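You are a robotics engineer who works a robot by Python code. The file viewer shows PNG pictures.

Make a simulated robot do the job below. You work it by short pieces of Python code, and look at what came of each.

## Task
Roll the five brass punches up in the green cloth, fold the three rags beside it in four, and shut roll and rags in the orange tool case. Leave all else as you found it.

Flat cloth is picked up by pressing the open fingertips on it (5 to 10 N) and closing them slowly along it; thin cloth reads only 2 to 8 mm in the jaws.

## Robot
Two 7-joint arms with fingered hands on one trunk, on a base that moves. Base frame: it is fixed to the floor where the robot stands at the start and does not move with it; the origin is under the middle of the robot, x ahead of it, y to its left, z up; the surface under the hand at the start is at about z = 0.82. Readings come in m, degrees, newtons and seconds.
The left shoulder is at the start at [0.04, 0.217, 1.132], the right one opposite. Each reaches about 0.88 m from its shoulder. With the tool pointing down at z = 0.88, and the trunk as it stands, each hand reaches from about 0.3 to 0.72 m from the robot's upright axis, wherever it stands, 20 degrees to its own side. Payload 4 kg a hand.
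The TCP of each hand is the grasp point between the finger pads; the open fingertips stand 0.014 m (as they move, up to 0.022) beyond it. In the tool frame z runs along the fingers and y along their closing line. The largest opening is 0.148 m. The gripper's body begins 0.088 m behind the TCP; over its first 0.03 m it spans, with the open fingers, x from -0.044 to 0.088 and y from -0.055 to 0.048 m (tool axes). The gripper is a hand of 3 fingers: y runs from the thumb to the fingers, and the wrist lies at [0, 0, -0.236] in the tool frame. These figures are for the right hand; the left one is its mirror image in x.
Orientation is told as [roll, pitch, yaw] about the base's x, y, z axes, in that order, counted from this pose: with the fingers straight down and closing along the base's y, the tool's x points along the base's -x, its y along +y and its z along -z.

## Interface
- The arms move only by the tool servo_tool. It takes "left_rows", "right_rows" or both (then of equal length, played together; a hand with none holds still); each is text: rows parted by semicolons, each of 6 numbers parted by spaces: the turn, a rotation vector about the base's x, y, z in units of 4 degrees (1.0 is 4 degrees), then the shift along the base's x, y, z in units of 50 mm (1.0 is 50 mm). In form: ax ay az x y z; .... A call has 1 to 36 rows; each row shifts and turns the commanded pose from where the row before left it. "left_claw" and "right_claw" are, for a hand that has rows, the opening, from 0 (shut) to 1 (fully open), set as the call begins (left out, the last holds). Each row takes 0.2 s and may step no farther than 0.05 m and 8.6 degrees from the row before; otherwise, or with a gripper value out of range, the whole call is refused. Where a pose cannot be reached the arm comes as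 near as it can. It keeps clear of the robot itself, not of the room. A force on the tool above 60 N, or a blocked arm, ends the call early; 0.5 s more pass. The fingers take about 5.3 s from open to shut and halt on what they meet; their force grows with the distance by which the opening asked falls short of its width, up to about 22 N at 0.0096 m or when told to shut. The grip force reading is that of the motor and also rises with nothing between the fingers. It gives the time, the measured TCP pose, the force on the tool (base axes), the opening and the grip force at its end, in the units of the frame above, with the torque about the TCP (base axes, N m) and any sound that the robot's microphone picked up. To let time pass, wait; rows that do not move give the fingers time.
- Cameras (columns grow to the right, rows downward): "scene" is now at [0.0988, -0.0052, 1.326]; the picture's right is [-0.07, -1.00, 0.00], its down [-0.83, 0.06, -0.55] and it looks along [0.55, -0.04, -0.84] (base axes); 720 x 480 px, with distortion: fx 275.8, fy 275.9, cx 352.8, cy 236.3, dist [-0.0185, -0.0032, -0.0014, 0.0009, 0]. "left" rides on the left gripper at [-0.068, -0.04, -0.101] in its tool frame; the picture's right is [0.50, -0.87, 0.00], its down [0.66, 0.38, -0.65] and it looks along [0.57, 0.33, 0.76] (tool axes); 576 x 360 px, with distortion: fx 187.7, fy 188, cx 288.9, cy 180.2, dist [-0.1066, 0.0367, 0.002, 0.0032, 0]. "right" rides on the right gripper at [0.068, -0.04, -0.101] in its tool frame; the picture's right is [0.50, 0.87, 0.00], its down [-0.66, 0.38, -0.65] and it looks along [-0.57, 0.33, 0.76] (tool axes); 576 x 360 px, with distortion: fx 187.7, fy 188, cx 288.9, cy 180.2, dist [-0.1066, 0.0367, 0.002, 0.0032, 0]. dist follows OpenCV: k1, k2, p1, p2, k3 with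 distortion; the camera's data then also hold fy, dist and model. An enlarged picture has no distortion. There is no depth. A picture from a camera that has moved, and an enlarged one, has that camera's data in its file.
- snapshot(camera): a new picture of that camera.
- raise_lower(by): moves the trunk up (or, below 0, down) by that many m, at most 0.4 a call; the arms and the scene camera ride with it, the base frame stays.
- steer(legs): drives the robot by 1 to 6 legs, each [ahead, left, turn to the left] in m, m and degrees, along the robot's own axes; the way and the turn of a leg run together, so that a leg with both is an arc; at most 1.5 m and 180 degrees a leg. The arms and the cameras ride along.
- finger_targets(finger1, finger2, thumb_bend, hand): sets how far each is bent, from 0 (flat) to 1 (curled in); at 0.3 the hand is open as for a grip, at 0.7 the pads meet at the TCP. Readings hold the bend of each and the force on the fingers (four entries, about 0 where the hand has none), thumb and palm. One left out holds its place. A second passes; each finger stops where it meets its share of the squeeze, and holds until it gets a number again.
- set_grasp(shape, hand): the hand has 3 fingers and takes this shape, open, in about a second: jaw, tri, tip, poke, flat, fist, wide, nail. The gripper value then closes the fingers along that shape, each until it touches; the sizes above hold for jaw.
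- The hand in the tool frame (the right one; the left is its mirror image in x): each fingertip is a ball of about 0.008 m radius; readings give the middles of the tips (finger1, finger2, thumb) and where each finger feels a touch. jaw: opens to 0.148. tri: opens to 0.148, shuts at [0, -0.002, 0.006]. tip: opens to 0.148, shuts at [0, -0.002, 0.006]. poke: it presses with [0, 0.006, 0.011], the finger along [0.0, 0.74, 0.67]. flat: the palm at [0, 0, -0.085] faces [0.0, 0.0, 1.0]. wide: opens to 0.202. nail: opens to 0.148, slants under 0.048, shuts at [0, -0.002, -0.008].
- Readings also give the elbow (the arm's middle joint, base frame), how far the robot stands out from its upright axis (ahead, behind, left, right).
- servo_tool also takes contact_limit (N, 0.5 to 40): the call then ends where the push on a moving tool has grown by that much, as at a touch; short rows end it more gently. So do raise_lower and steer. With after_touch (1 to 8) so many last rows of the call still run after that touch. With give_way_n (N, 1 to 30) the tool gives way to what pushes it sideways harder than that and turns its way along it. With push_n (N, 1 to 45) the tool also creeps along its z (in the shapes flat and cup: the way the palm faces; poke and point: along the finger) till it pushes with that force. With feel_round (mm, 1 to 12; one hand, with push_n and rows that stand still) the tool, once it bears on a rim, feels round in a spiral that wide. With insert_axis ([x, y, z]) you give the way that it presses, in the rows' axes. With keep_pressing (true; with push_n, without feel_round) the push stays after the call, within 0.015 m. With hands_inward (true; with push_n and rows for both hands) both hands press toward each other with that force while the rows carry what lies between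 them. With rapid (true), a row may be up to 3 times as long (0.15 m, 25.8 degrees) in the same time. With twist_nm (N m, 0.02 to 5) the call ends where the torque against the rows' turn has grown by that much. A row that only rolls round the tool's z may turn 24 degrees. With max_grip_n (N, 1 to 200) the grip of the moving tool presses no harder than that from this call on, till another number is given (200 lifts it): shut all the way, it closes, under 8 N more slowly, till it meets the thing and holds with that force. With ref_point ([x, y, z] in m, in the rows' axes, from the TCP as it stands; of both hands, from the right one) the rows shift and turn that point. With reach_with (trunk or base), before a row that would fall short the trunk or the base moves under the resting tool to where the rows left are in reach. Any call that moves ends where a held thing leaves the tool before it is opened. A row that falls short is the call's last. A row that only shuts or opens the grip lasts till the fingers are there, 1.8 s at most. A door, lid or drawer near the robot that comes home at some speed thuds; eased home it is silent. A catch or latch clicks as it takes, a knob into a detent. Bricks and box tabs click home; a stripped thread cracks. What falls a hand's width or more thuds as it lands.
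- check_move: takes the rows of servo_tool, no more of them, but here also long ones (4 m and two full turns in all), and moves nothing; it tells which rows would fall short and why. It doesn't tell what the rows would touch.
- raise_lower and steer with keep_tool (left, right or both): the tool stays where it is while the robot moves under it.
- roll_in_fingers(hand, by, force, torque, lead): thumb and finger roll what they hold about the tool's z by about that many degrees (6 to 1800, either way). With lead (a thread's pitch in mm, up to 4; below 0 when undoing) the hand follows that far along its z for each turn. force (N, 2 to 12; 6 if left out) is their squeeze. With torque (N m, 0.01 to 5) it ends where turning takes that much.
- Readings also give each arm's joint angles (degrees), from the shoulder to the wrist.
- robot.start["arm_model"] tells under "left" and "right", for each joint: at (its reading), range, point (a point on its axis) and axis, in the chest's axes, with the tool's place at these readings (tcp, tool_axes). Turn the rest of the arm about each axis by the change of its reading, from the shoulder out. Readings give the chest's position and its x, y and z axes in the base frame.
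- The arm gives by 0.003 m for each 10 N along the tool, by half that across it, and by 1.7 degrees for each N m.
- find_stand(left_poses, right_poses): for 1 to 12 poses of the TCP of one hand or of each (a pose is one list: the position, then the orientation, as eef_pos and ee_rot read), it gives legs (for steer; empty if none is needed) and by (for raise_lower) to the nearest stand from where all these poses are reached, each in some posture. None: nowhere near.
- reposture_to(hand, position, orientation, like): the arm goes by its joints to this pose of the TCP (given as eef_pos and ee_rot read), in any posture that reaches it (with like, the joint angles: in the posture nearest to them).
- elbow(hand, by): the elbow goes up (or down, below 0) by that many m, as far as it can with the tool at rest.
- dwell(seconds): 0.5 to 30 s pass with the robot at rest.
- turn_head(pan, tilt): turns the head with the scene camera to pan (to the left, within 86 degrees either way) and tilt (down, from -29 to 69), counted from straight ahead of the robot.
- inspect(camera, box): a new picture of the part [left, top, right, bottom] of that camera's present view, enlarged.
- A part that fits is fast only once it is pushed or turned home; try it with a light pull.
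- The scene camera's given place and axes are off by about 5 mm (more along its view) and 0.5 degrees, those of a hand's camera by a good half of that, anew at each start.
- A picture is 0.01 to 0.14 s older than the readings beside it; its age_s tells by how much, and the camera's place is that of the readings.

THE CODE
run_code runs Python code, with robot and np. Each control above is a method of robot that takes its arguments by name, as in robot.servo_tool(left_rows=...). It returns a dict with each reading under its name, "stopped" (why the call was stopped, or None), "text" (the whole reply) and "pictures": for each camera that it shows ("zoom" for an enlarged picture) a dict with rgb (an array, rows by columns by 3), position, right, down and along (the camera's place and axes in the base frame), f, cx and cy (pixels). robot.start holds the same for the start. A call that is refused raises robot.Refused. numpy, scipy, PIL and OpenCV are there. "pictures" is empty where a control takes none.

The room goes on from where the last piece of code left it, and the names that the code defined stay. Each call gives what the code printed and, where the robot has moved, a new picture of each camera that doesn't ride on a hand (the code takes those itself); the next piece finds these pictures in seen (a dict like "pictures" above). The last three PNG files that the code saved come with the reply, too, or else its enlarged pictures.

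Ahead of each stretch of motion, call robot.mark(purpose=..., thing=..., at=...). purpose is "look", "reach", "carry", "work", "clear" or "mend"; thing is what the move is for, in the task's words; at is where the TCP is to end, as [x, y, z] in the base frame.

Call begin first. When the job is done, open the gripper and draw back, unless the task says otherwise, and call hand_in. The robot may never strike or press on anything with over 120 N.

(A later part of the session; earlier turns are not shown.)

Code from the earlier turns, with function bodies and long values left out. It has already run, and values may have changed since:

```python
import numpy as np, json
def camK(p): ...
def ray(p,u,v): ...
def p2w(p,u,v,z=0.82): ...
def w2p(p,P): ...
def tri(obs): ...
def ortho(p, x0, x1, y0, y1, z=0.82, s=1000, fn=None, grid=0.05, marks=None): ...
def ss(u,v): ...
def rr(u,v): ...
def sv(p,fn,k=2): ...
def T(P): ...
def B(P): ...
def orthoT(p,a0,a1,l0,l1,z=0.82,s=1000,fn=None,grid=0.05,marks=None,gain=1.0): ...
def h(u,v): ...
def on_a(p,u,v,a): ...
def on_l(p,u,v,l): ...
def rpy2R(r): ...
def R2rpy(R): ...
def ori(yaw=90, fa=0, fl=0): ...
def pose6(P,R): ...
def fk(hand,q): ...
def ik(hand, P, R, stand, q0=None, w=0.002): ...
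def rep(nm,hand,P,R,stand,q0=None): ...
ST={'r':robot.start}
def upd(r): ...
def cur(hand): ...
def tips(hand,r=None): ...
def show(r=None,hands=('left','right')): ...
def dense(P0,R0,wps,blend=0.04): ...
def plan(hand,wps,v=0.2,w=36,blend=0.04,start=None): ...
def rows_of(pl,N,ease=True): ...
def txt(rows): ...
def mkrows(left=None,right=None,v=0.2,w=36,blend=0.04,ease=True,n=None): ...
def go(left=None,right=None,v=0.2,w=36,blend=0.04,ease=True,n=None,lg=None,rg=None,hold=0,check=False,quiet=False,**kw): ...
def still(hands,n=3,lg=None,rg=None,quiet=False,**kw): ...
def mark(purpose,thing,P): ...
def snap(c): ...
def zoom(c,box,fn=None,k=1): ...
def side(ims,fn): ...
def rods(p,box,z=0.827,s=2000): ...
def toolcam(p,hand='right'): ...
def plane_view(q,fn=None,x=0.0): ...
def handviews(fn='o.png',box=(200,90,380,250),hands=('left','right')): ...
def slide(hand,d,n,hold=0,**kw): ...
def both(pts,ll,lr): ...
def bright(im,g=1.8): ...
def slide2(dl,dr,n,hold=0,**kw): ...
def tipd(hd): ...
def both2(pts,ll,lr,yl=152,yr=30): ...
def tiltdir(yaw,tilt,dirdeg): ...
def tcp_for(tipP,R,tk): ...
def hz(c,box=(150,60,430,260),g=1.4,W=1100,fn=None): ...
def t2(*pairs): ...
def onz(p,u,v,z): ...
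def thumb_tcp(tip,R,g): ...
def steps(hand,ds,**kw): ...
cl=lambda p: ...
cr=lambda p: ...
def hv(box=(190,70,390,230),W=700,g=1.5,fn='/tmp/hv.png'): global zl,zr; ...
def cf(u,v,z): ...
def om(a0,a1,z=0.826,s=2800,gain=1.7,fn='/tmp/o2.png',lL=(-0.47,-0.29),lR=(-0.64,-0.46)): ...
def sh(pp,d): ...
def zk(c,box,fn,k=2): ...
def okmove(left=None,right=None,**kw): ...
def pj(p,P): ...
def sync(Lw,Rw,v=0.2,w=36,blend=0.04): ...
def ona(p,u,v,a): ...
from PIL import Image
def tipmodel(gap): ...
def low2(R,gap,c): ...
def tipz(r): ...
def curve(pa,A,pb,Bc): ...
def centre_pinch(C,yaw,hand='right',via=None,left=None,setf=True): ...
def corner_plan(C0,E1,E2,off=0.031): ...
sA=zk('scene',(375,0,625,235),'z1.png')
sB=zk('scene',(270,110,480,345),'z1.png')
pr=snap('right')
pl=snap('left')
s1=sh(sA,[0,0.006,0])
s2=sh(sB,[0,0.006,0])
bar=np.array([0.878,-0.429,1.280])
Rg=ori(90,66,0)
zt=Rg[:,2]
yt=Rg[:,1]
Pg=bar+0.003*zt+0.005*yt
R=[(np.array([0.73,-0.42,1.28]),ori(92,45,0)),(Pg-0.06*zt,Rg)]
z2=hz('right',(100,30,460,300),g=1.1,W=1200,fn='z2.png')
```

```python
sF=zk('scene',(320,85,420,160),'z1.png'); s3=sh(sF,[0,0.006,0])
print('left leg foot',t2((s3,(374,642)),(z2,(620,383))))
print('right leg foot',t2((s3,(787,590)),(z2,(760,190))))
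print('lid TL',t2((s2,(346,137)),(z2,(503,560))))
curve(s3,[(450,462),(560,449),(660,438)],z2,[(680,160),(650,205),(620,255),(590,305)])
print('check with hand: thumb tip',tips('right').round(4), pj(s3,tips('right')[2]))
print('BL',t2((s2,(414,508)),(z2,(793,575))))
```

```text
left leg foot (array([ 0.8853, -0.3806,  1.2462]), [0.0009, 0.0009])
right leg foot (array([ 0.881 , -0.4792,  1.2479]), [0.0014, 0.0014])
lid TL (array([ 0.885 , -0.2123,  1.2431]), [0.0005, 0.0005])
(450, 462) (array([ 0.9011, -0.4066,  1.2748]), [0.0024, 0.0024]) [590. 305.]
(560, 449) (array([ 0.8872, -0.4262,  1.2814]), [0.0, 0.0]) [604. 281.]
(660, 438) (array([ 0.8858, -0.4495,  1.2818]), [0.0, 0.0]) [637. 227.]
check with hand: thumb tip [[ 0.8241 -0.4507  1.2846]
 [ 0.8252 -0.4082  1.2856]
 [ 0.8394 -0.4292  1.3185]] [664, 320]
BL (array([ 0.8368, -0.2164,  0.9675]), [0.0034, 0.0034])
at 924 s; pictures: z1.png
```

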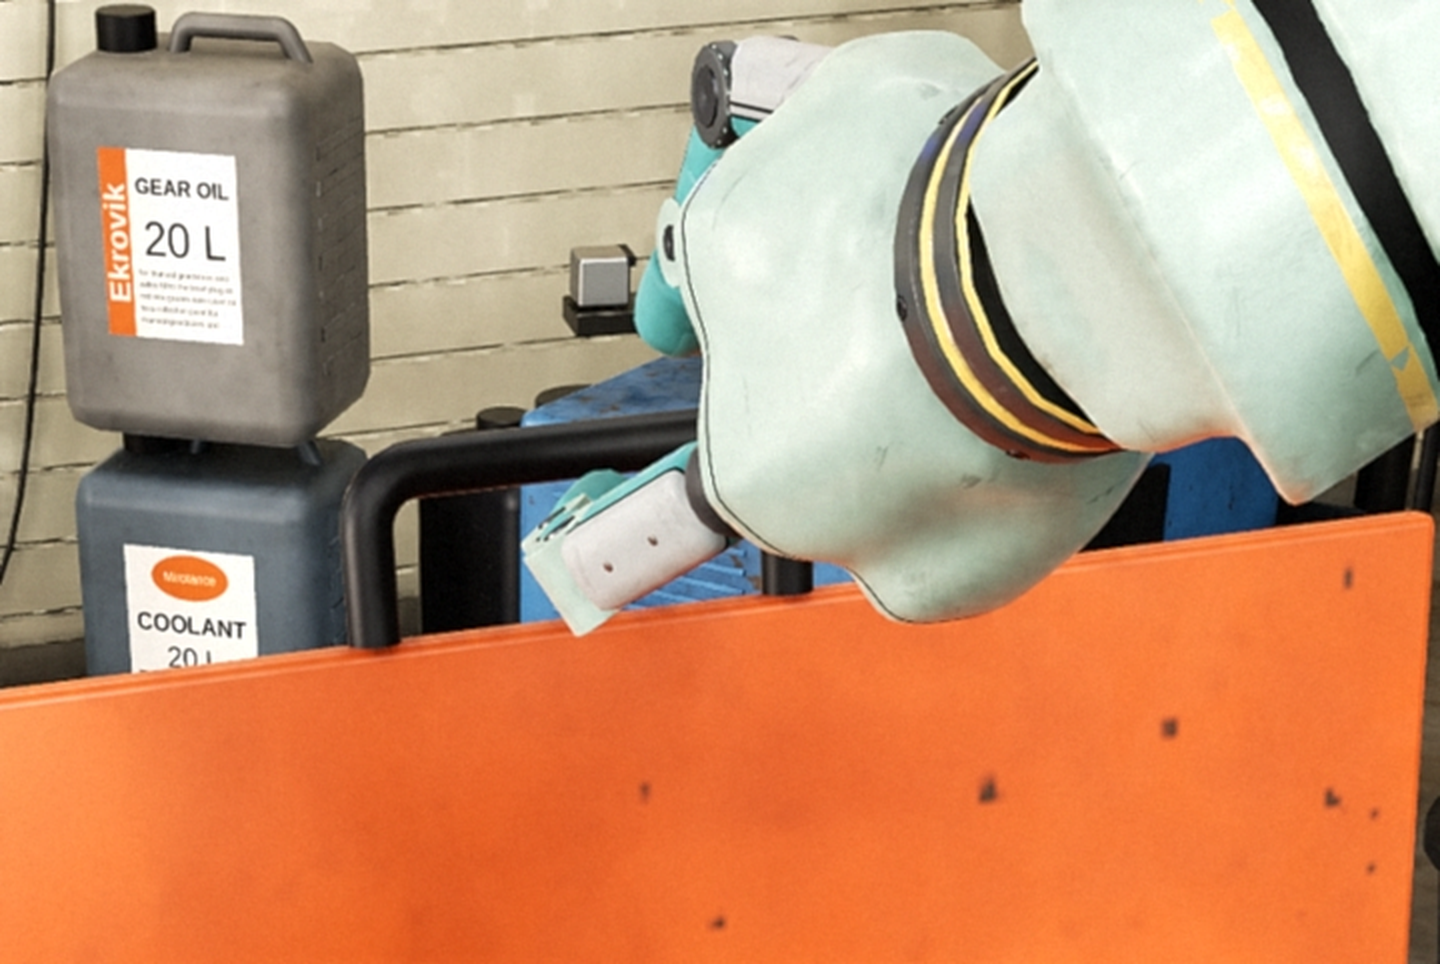

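```python
bar=np.array([0.888,-0.430,1.2812])
for fa in (66,68,70,73):
    Rg=ori(90,fa,0); zt=Rg[:,2]; yt=Rg[:,1]
    Pg=bar+0.002*zt+0.004*yt
    if okmove(None,[(Pg-0.025*zt,Rg),(Pg+0.002*zt,Rg)],v=0.08): break
print(fa,Pg)
mark('reach','lid handle of the orange tool case',Pg)
go(right=[(Pg-0.022*zt,Rg)],v=0.08,quiet=True)
r=slide('right',Pg-cur('right')[0],4,contact_limit=4)
print(tips('right').round(4))
sF=zk('scene',(320,85,420,160),'z1.png')
z2=hz('right',(170,60,410,260),g=1.1,W=1100,fn='z2.png')
```

```text
66 [ 0.8882 -0.43    1.2767]
t=928.0 stopped=None base [0.055, -0.0809, 15.1] chest z 1.2832
  right P [ 0.8875 -0.4294  1.2766] rpy [-65.9   0.   90. ] F [3.2 2.1 1.8] gap 0.0318 grip 0.1 jaw ff [0.0, 0.0, 0.0, 0.0, 0.0] q [98, 28, -86, 41, -122, 42, 10]
  * right joints allow a turn about the tool's z of: [180.0, -190.0]
[[ 0.8873 -0.4505  1.2624]
 [ 0.8883 -0.408   1.2634]
 [ 0.9025 -0.429   1.2963]]
at 928 s; pictures: scene, z1.png, z2.png
```

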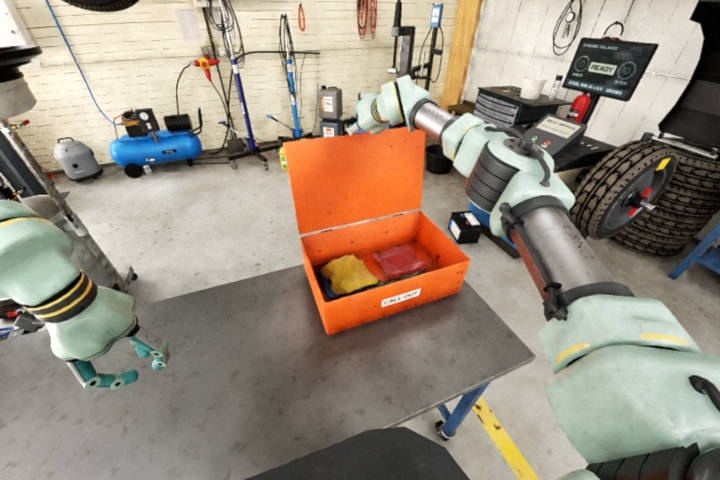

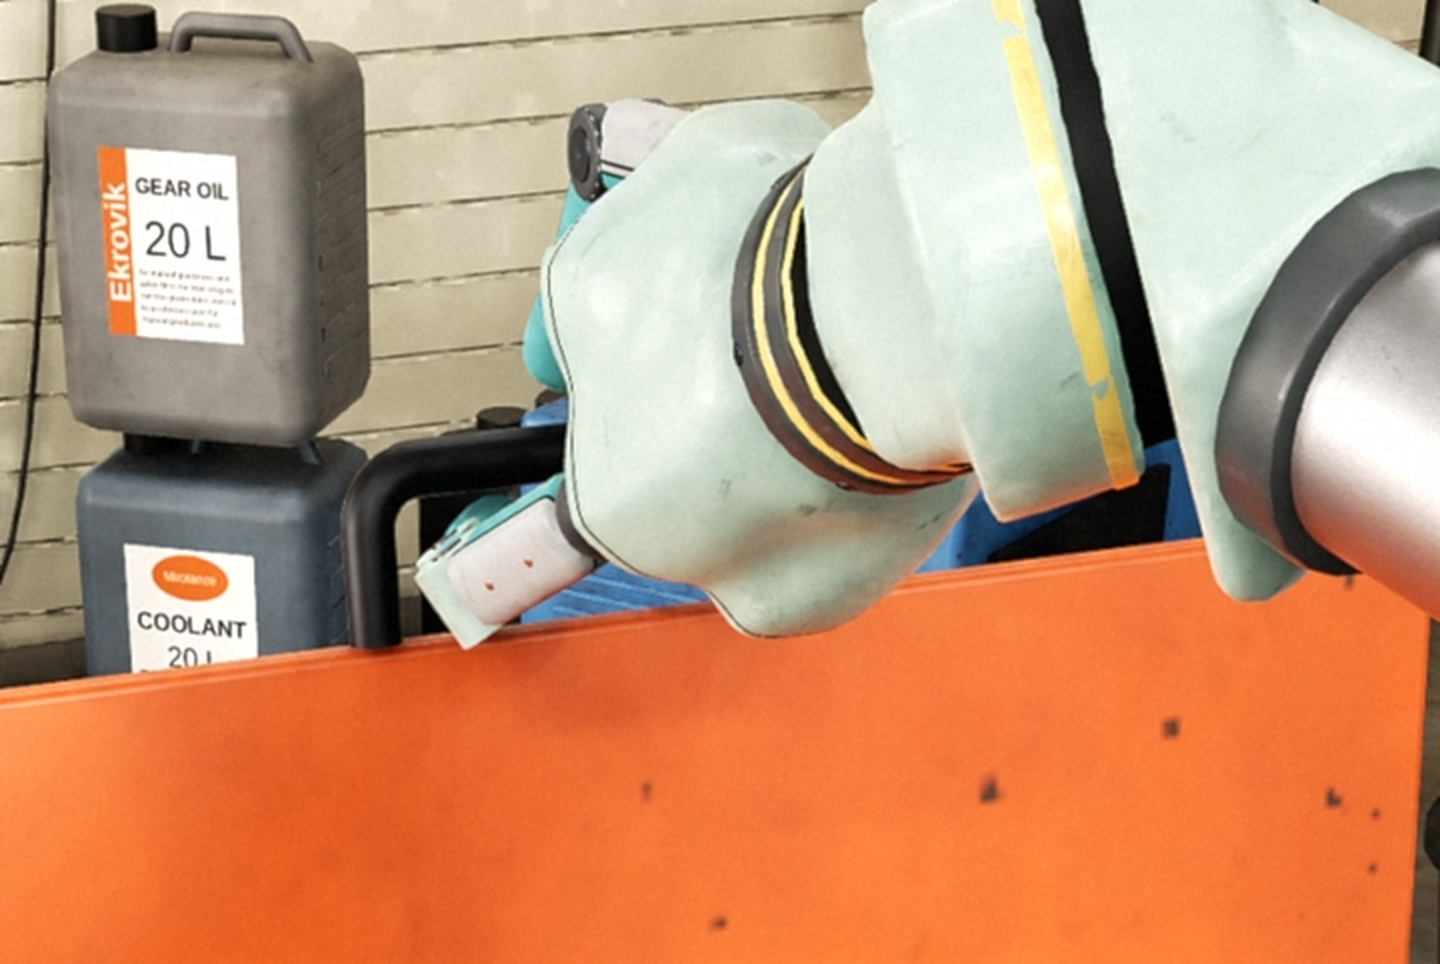

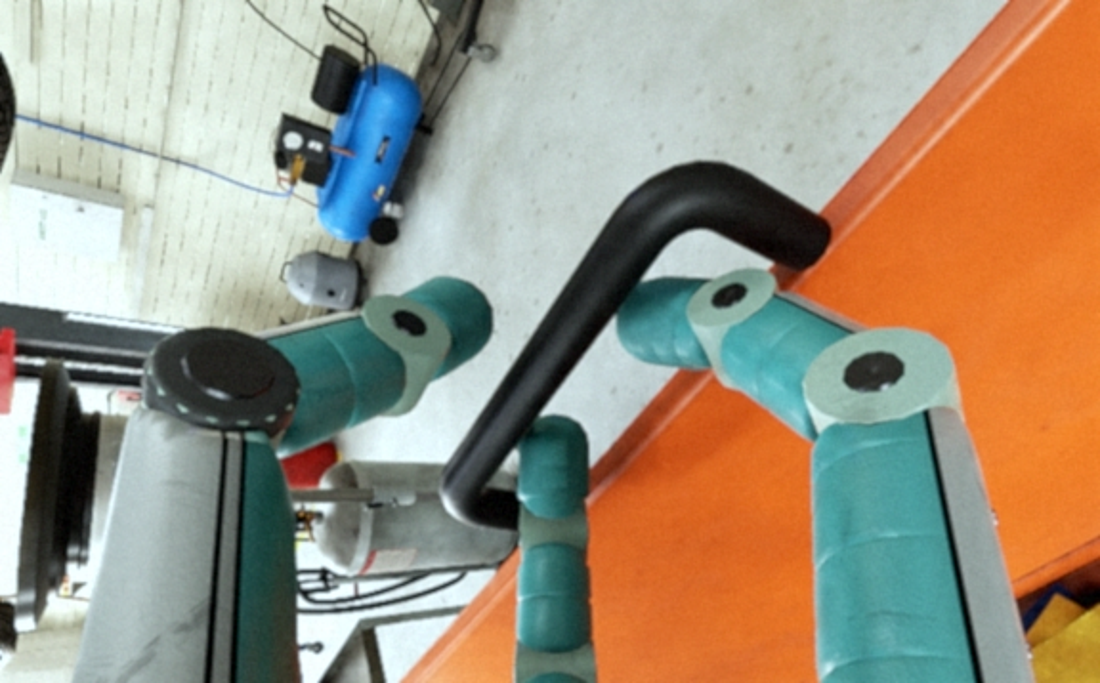

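```python
r=slide('right',0.003*zt,2,hold=5,right_claw=0.0,max_grip_n=9); tipd('right'); print(r['right_fingertips'])
z2=hz('right',(170,60,410,260),g=1.1,W=1100,fn='z2.png')
```

```text
t=930.0 stopped=None base [0.055, -0.0809, 15.1] chest z 1.2832
  right P [ 0.8927 -0.4296  1.273 ] rpy [-65.8  -0.   90. ] F [5.6 2.6 2. ] gap 0.0053 grip 9.1 jaw ff [0.0, 10.8, 0.0, 0.0, 6.6] q [97, 27, -86, 39, -120, 41, 9]
  * right joints allow a turn about the tool's z of: [180.0, -180.0]
right tip dist [0.0121, 0.0193, 0.0174] mid [ 0.8986 -0.4302  1.2717]
[[0.0069, 0.0053, 0.0068], [-0.0051, 0.0038, 0.0059], [0.0002, -0.0127, 0.005]]
at 930 s; pictures: scene, z2.png
```

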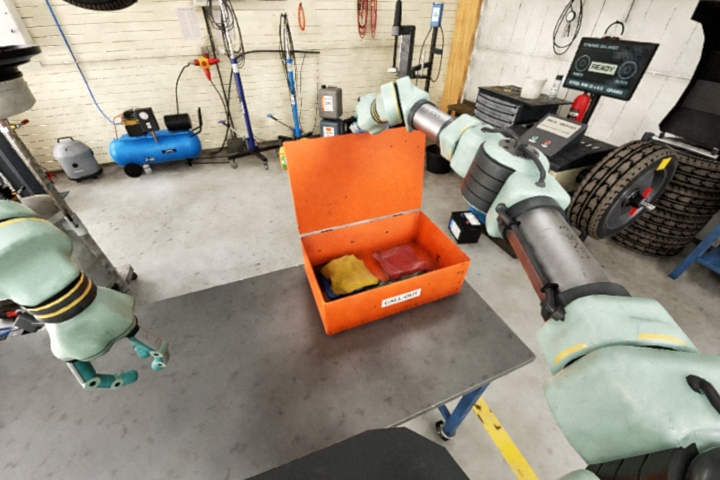

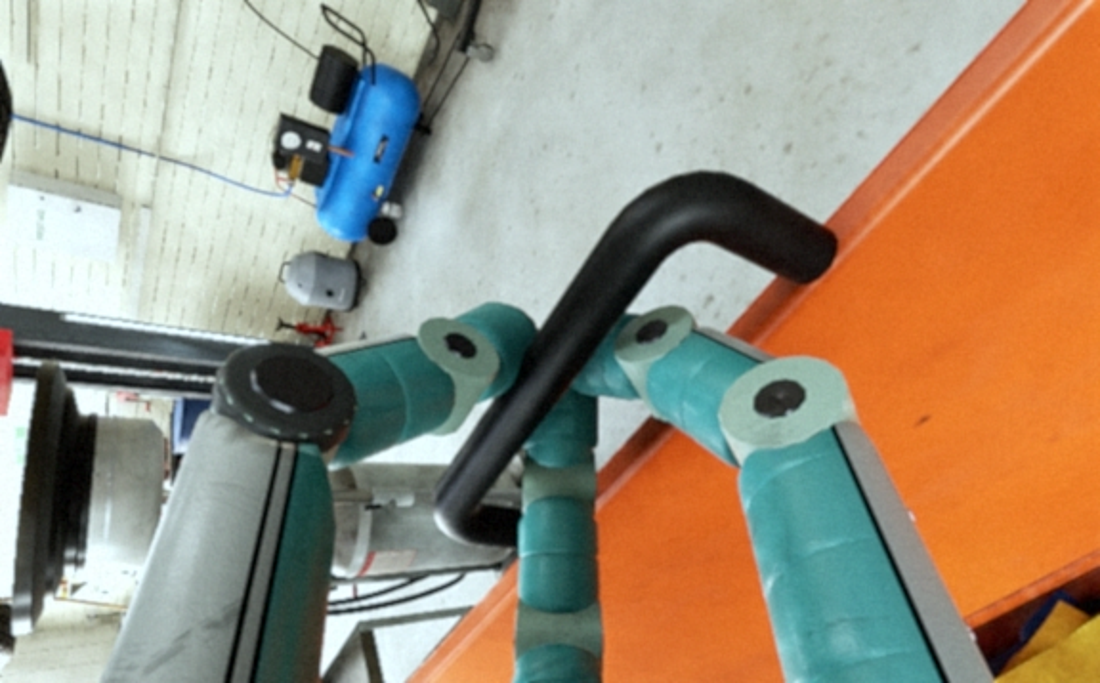

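```python
H=np.array([0.837,-0.43,0.961]); Pn,Rn=cur('right')
off=Rn.T@(bar-Pn); print(off)
rho=np.hypot(*(bar-H)[[0,2]]); th0=np.degrees(np.arctan2((bar-H)[2],-(bar-H)[0])); print(rho,th0)
def lidpose(th,dr=0.0):
    fa=np.interp(th,[0,60,99],[55,62,66]); Rr=ori(90,fa,0)
    b=H+(rho+dr)*np.array([-np.cos(np.radians(th)),0,np.sin(np.radians(th))])
    return b-Rr@off,Rr
W_all=[lidpose(t,-0.002*min(1,(th0-t)/30)) for t in np.arange(th0-4,-0.1,-4)]
print(okmove(None,W_all,v=0.12,blend=0.005))
W=[lidpose(t,-0.002*min(1,(th0-t)/30)) for t in np.linspace(th0,68,9)[1:]]
mark('work','lid of the orange tool case',lidpose(0)[0])
r=go(right=W,v=0.09,blend=0.005); tipd('right')
z2=hz('right',(100,30,460,300),g=1.1,W=1000,fn='z2.png')
```

```text
[ 0.0004 -0.0055 -0.0077]
0.3242360868256338 99.04979507578902
CHECK: right hand would fall short: row 15, 16, 17, 18, 19, 20, 21, 22, 23, 24 (row 15: joint 5 at its end (1 is at the shoulder); short by 0.008 m and 0.0 degrees; another posture of the arm reaches the last pose; with reach_with the robot looks for a place from which the rows are in reach)
right fingertips at the last pose, as now bent (base frame): [[0.622, -0.268, 0.964], [0.619, -0.257, 0.965], [0.6
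False
t=932.8 stopped=None base [0.055, -0.0809, 15.1] chest z 1.2843
  right P [ 0.7188 -0.4289  1.2519] rpy [-63.4  -0.3  89.8] F [ 8.2  3.5 -3. ] gap 0.0042 grip 9.1 jaw ff [0.0, 0.0, 0.1, 0.0, 5.2] q [101, 56, -92, 101, -150, 62, 43]
  * right joints allow a turn about the tool's z of: [160.0, -250.0]
  wall 4s rows 12
right tip dist [0.013, 0.0163, 0.0152] mid [ 0.7242 -0.4297  1.251 ]
at 933 s; pictures: scene, z2.png
```

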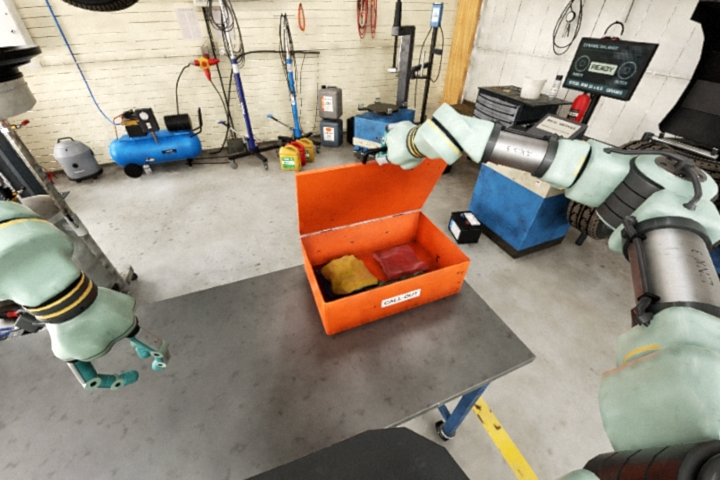

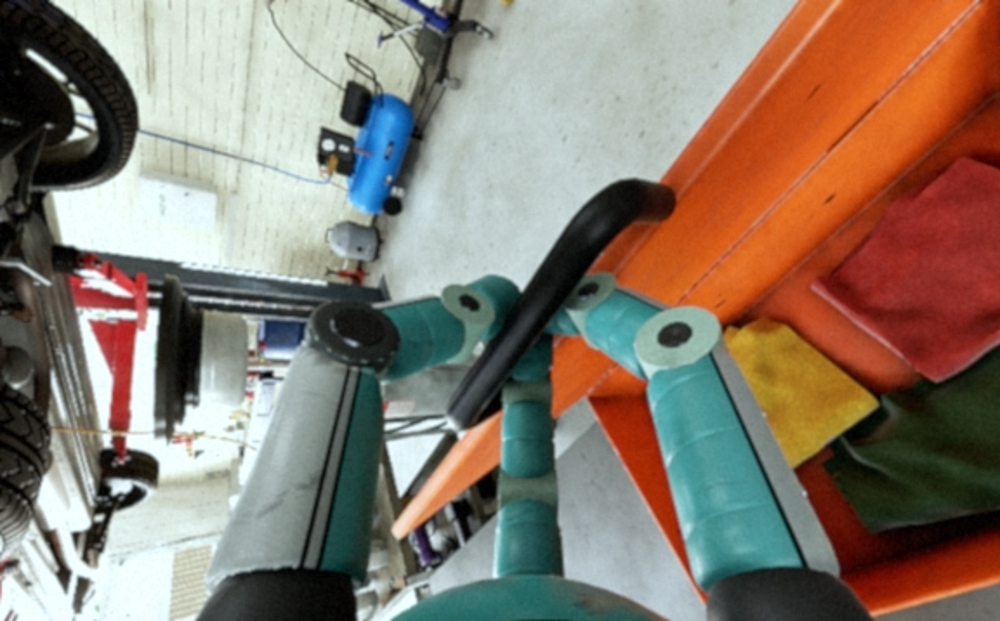

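```python
def lidpose2(th,fae,dr):
    fa=np.interp(th,[0,30,68],[fae[0],fae[1],63]); Rr=ori(90,fa,0)
    b=H+(rho+dr)*np.array([-np.cos(np.radians(th)),0,np.sin(np.radians(th))])
    return b-Rr@off,Rr
for fae in ((50,50),(45,45),(40,45),(40,40),(35,40),(30,35),(25,30)):
    W=[lidpose2(t,fae,-0.004) for t in np.arange(64,-0.1,-4)]
    print(fae,okmove(None,W,v=0.12,blend=0.005))
```

```text
CHECK: right hand would fall short: row 12, 13, 14, 15, 16, 17 (row 12: joint 5 at its end (1 is at the shoulder); short by 0.017 m and 0.0 degrees; another posture of the arm reaches the last pose; with reach_with the robot looks for a place from which the rows are in reach)
right fingertips at the last pose, as now bent (base frame): [[0.624, -0.268, 0.948], [0.622, -0.256, 0.947], [0.631, -0.259, 0.95
(50, 50) False
CHECK: right hand would fall short: row 14, 15, 16, 17 (row 14: joint 5 at its end (1 is at the shoulder); short by 0.019 m and 0.0 degrees; another posture of the arm reaches the last pose; with reach_with the robot looks for a place from which the rows are in reach)
right fingertips at the last pose, as now bent (base frame): [[0.623, -0.268, 0.948], [0.62, -0.257, 0.947], [0.631, -0.259, 0.958]]
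(45, 45) False
CHECK: right hand would fall short: row 15, 16, 18 (row 15: joint 5 at its end (1 is at the shoulder); short by 0.01 m and 0.0 degrees; another posture of the arm reaches the last pose; with reach_with the robot looks for a place from which the rows are in reach)
right fingertips at the last pose, as now bent (base frame): [[0.622, -0.269, 0.947], [0.619, -0.257, 0.947], [0.63, -0.259, 0.956]]
(40, 45) False
CHECK: right hand would fall short: row 16, 17 (row 16: joint 5 at its end (1 is at the shoulder); short by 0.016 m and 0.0 degrees; another posture of the arm reaches the last pose; with reach_with the robot looks for a place from which the rows are in reach)
right fingertips at the last pose, as now bent (base frame): [[0.622, -0.269, 0.948], [0.619, -0.257, 0.947], [0.63, -0.259, 0.957]]
(40, 40) False
(35, 40) True
(30, 35) True
(25, 30) True
at 933 s; pictures: scene
```

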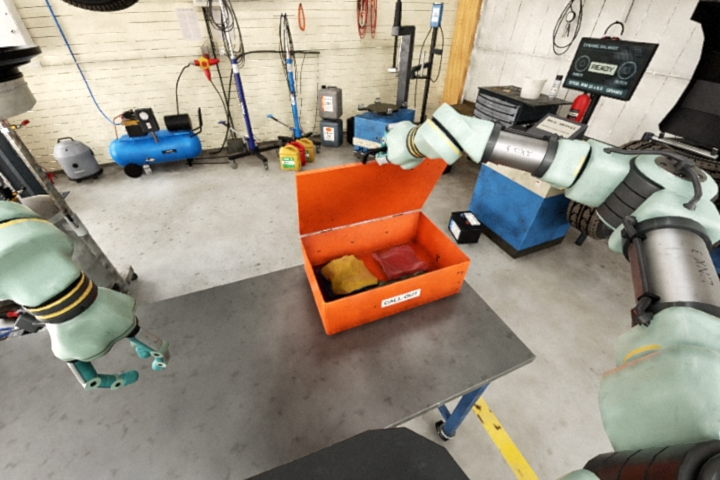

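```python
fae=(30,37)
W=[lidpose2(t,fae,-0.002-0.003*min(1,(68-t)/15)) for t in np.linspace(68,30,10)[1:]]
if okmove(None,W,v=0.11,blend=0.005):
    r=go(right=W,v=0.11,blend=0.005); tipd('right')
z2=hz('right',(100,30,460,300),g=1.1,W=1000,fn='z2.png')
z1=zk('scene',(280,150,500,345),'z1.png')
```

```text
t=935.7 stopped=None base [0.055, -0.0809, 15.1] chest z 1.2824
  right P [ 0.5611 -0.4298  1.1134] rpy [-37.4   0.2  90.3] F [ 9.2  1.8 -1.2] gap 0.0042 grip 8.5 jaw ff [0.0, 0.0, 0.0, 0.0, 8.4] q [103, 67, -103, 122, -140, 78, 39]
  * right joints allow a turn about the tool's z of: [160.0, -230.0]
  wall 5s rows 12
right tip dist [0.0121, 0.0157, 0.014] mid [ 0.5666 -0.4307  1.1109]
at 936 s; pictures: scene, z2.png, z1.png
```

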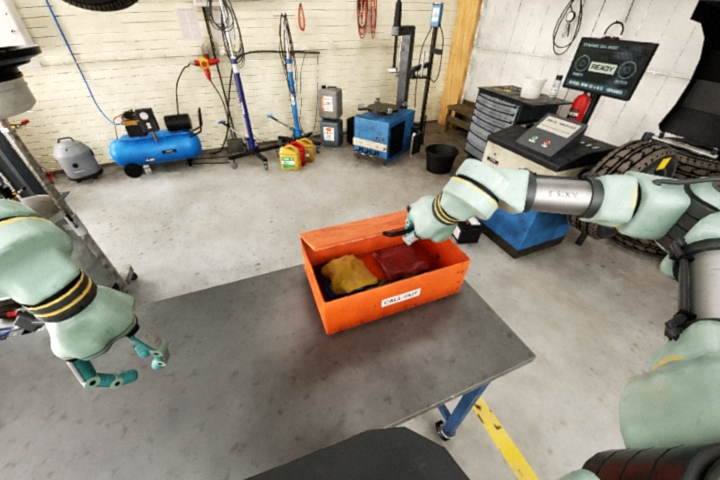

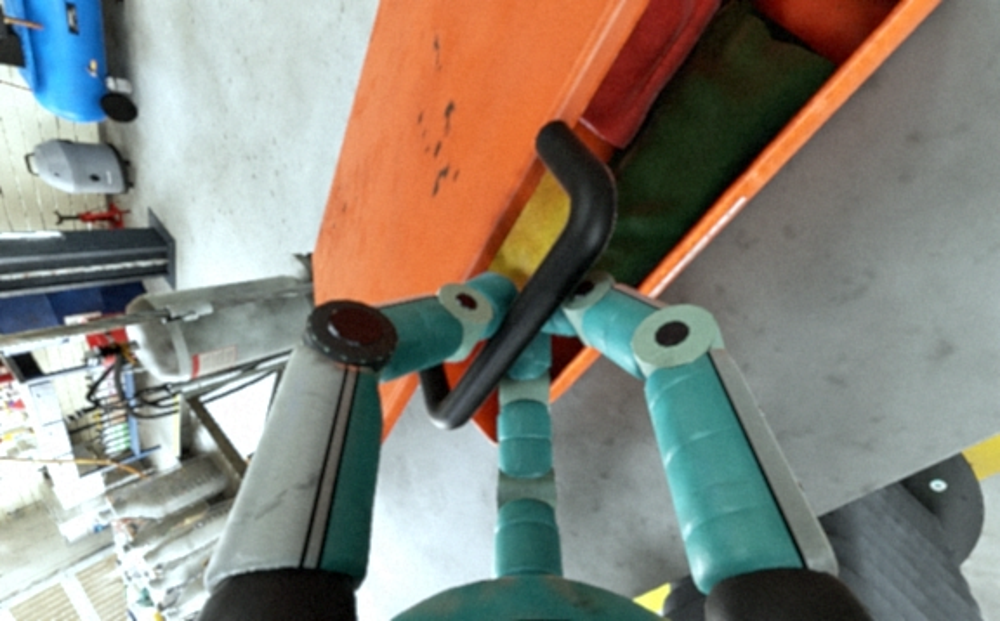

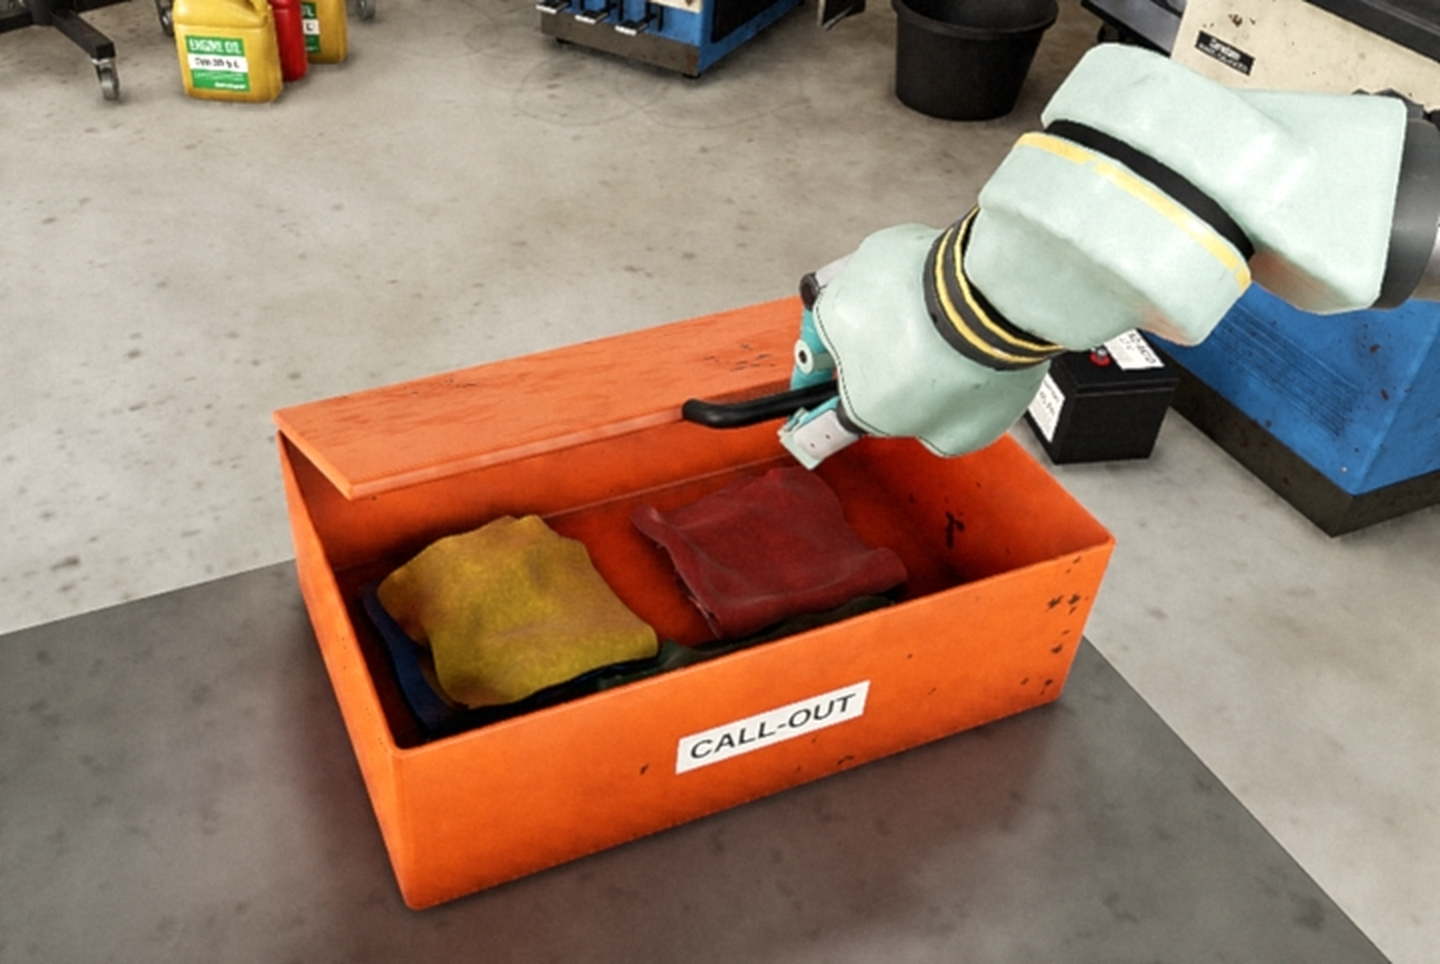

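```python
W=[lidpose2(t,fae,-0.005-0.004*min(1,(30-t)/15)) for t in np.linspace(30,3,8)[1:]]
if okmove(None,W,v=0.1,blend=0.005):
    r=go(right=W,v=0.1,blend=0.005); tipd('right')
    r=slide('right',(0,0,-0.032),7,contact_limit=8); tipd('right')
z2=hz('right',(100,30,460,300),g=1.1,W=1000,fn='z2.png')
z1=zk('scene',(280,170,500,345),'z1.png')
```

```text
t=938.2 stopped=None base [0.055, -0.0809, 15.1] chest z 1.2827
  right P [ 0.5203 -0.4296  0.9697] rpy [-30.8  -0.1  90. ] F [5.6 0.2 1.6] gap 0.0042 grip 9.3 jaw ff [0.0, 0.1, 0.0, 0.0, 7.6] q [86, 66, -108, 122, -152, 69, 51]
  * right joints allow a turn about the tool's z of: [150.0, -240.0]
  wall 4s rows 10
right tip dist [0.0117, 0.0141, 0.0134] mid [ 0.5255 -0.4304  0.9667]
t=939.8 stopped=stopped in row 7 (right hand): the held thing left the tool; the commanded pose is now the measured one base [0.0549, -0.0809, 15.1] chest z 1.2827
  right P [ 0.519  -0.4298  0.941 ] rpy [-30.6  -0.1  90.1] F [4.7 0.8 1.5] gap 0.004 grip 8.9 jaw ff [0.0, 0.0, 0.0, 0.0, 2.4] q [82, 65, -108, 120, -156, 66, 53]
  * right joints allow a turn about the tool's z of: [150.0, -250.0] | stopped in row 7 (right hand): the held thing left the tool; the commanded pose is now the measured one
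right tip dist [0.0114, 0.0166, 0.0157] mid [ 0.5249 -0.4304  0.9381]
at 940 s; pictures: scene, z2.png, z1.png
```

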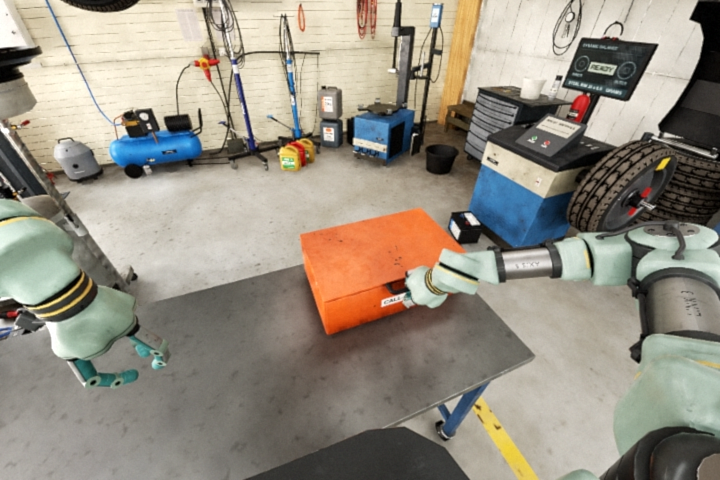

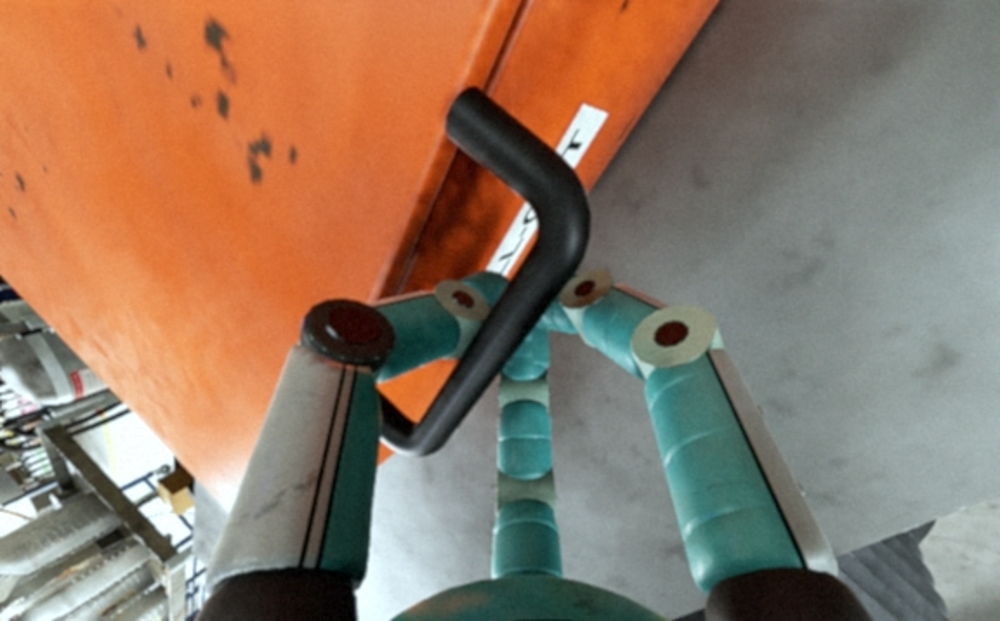

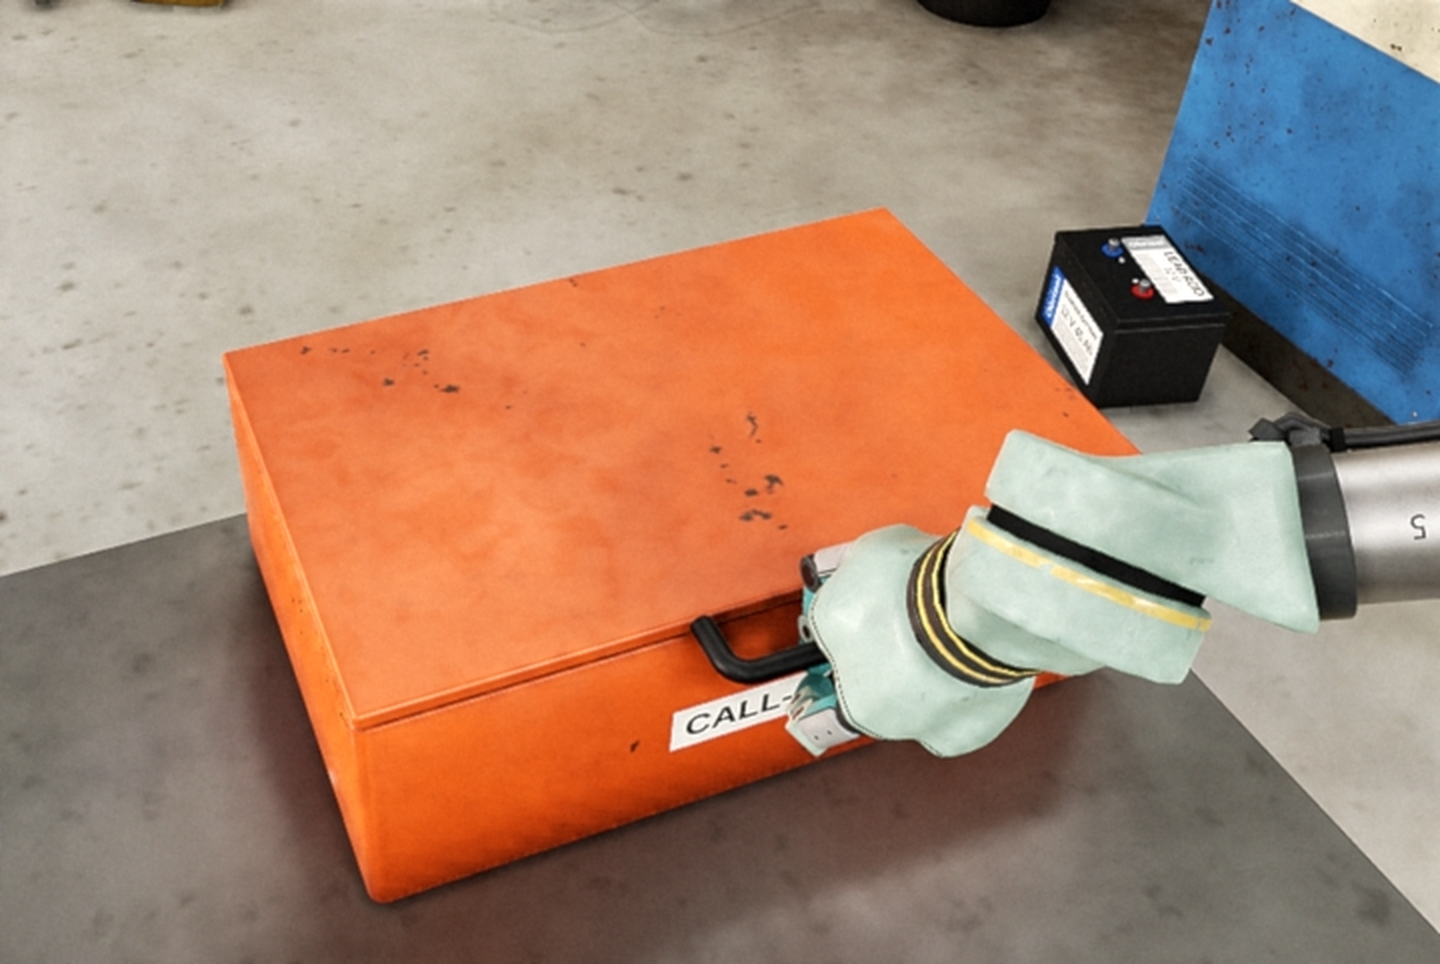

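```python
z1=zk('scene',(310,285,350,315),'z1.png')
z2=hz('right',(235,20,315,150),g=1.1,W=700,fn='z2.png')
z3=zk('scene',(295,225,335,310),'z3.png')
print(ST['r']['text'][-600:])
```

```text
ch: [-, -, [-0.0005, -0.0186, -0.0178]]
right_joint angles: [81.9, 65.1, -108.0, 120.1, -155.5, 66.0, 53.4]
right_elbow: [0.402, -0.537, 1.249]
right joints allow a turn about the tool's z of: [150.0, -250.0]
trunk travel left (down, up): [-0.453, 0.053]
robot x, y, heading: [0.0549, -0.0809, 15.1]
stands out: [0.54, 0.28, 0.54, 0.61]
chest position: [0.0564, -0.0775, 1.2827]
chest axes: [[0.964, 0.2658, -0.0042], [-0.2658, 0.964, 0.0004], [0.0042, 0.0007, 1.0]]
head pan, tilt: [-20.0, 38.0]
stopped in row 7 (right hand): the held thing left the tool; the commanded pose is now the measured one
at 940 s; pictures: z1.png, z2.png, z3.png
```

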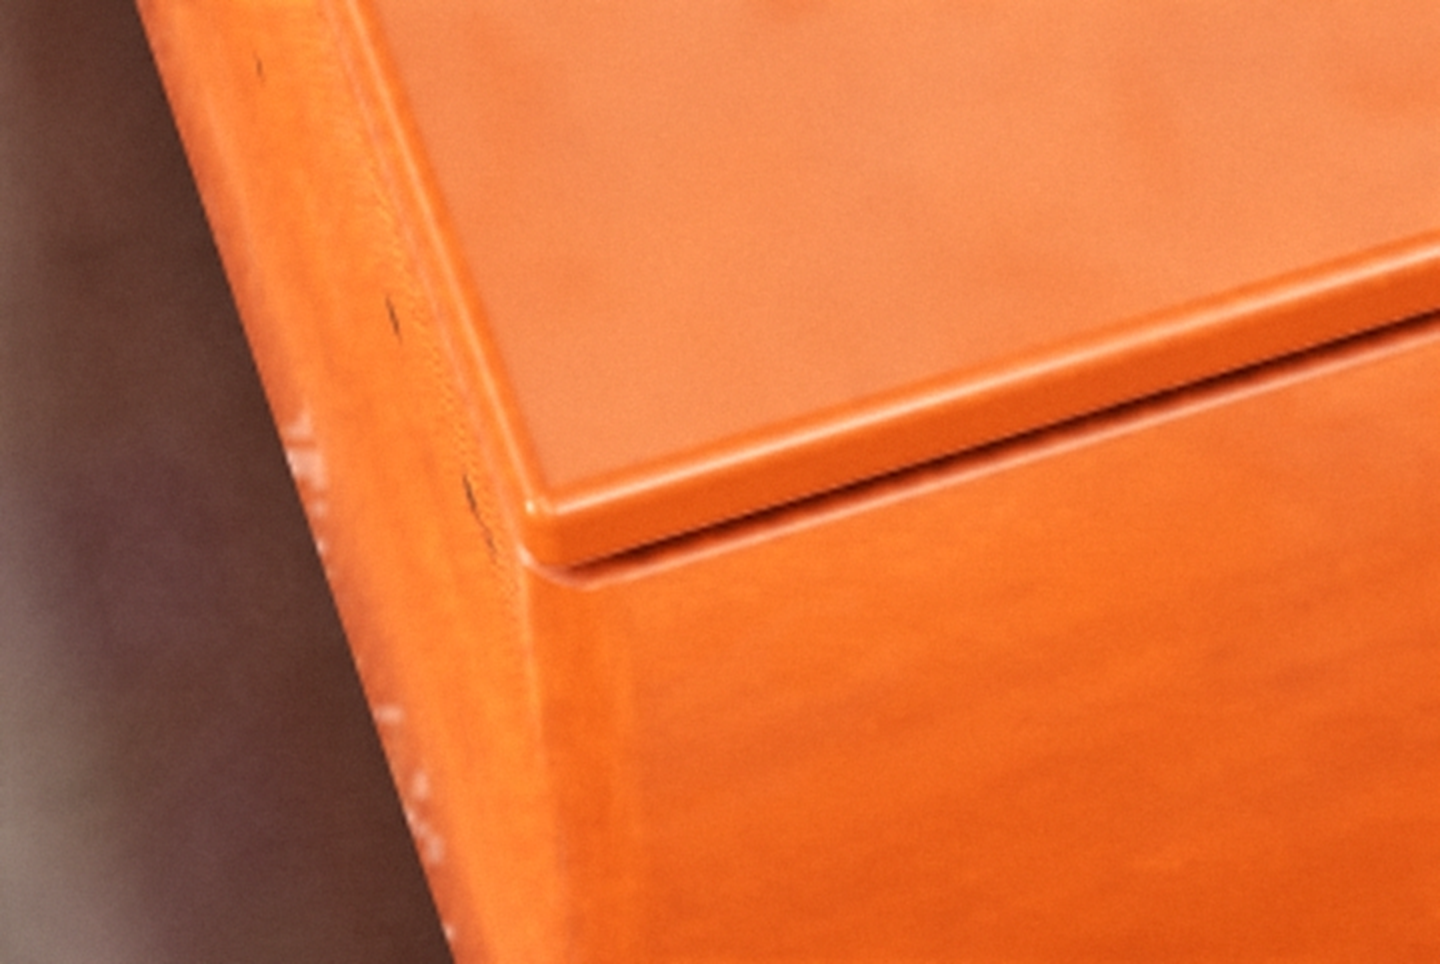

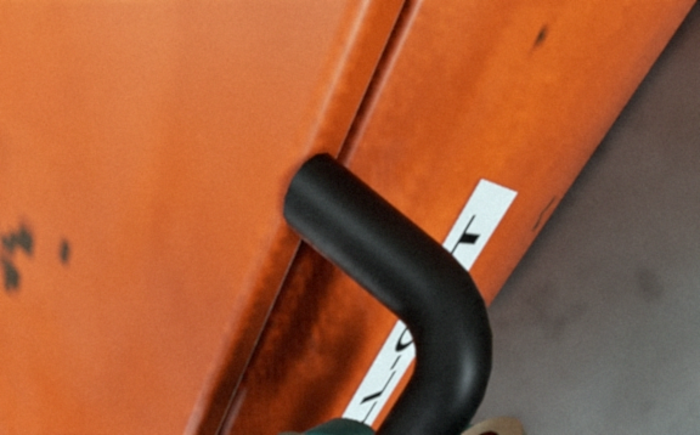

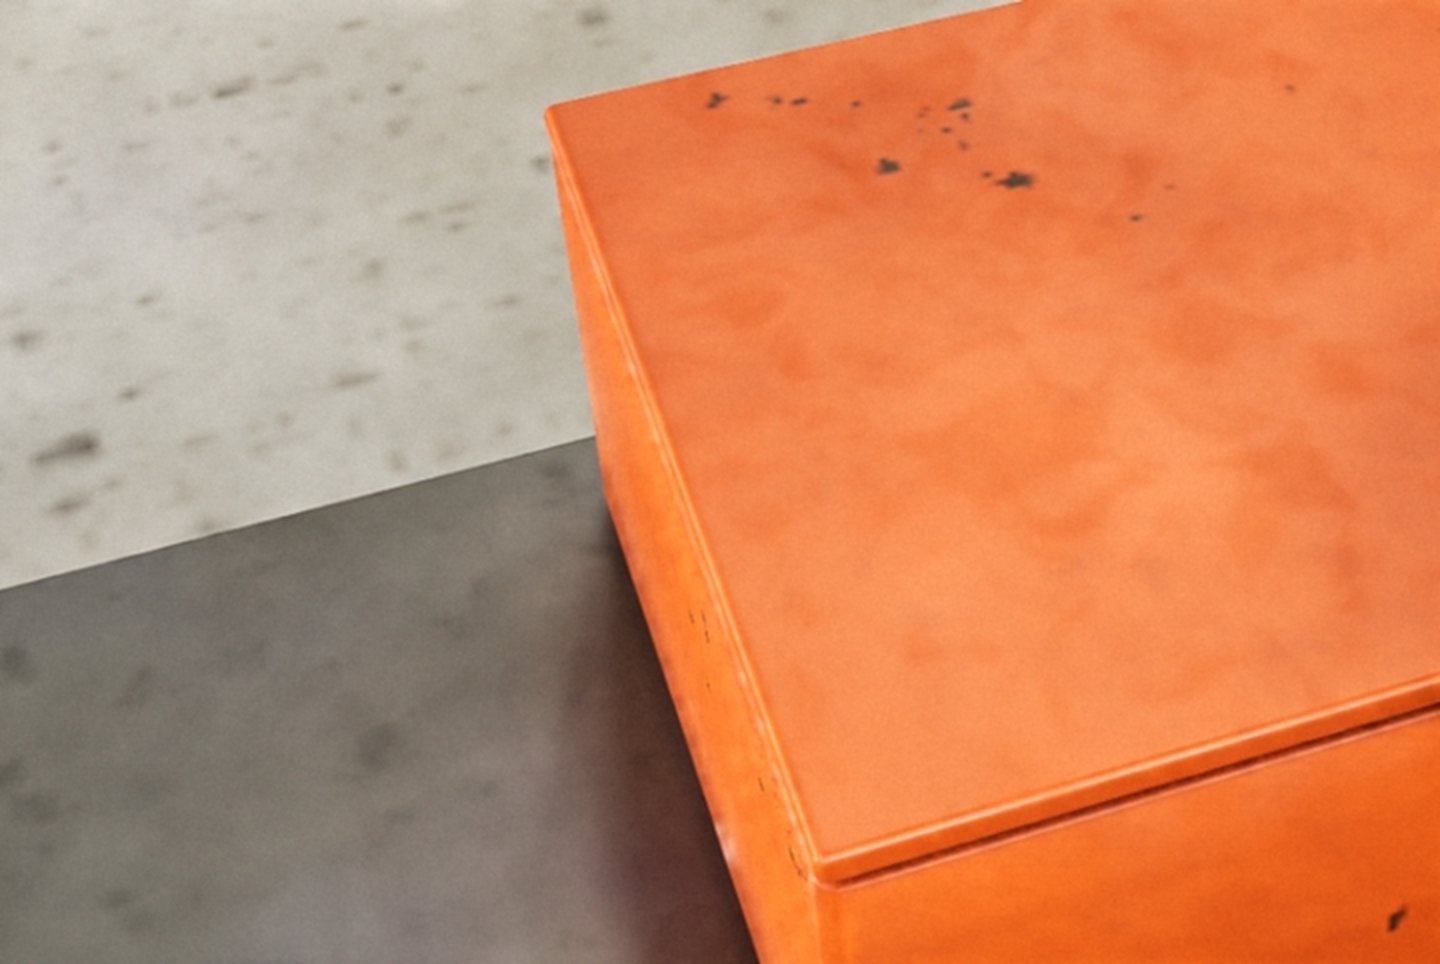

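```python
z1=zk('scene',(375,265,425,305),'z1.png')
z2=hz('right',(100,30,460,300),g=1.1,W=1000,fn='z2.png')
```

```text
at 940 s; pictures: z1.png, z2.png
```

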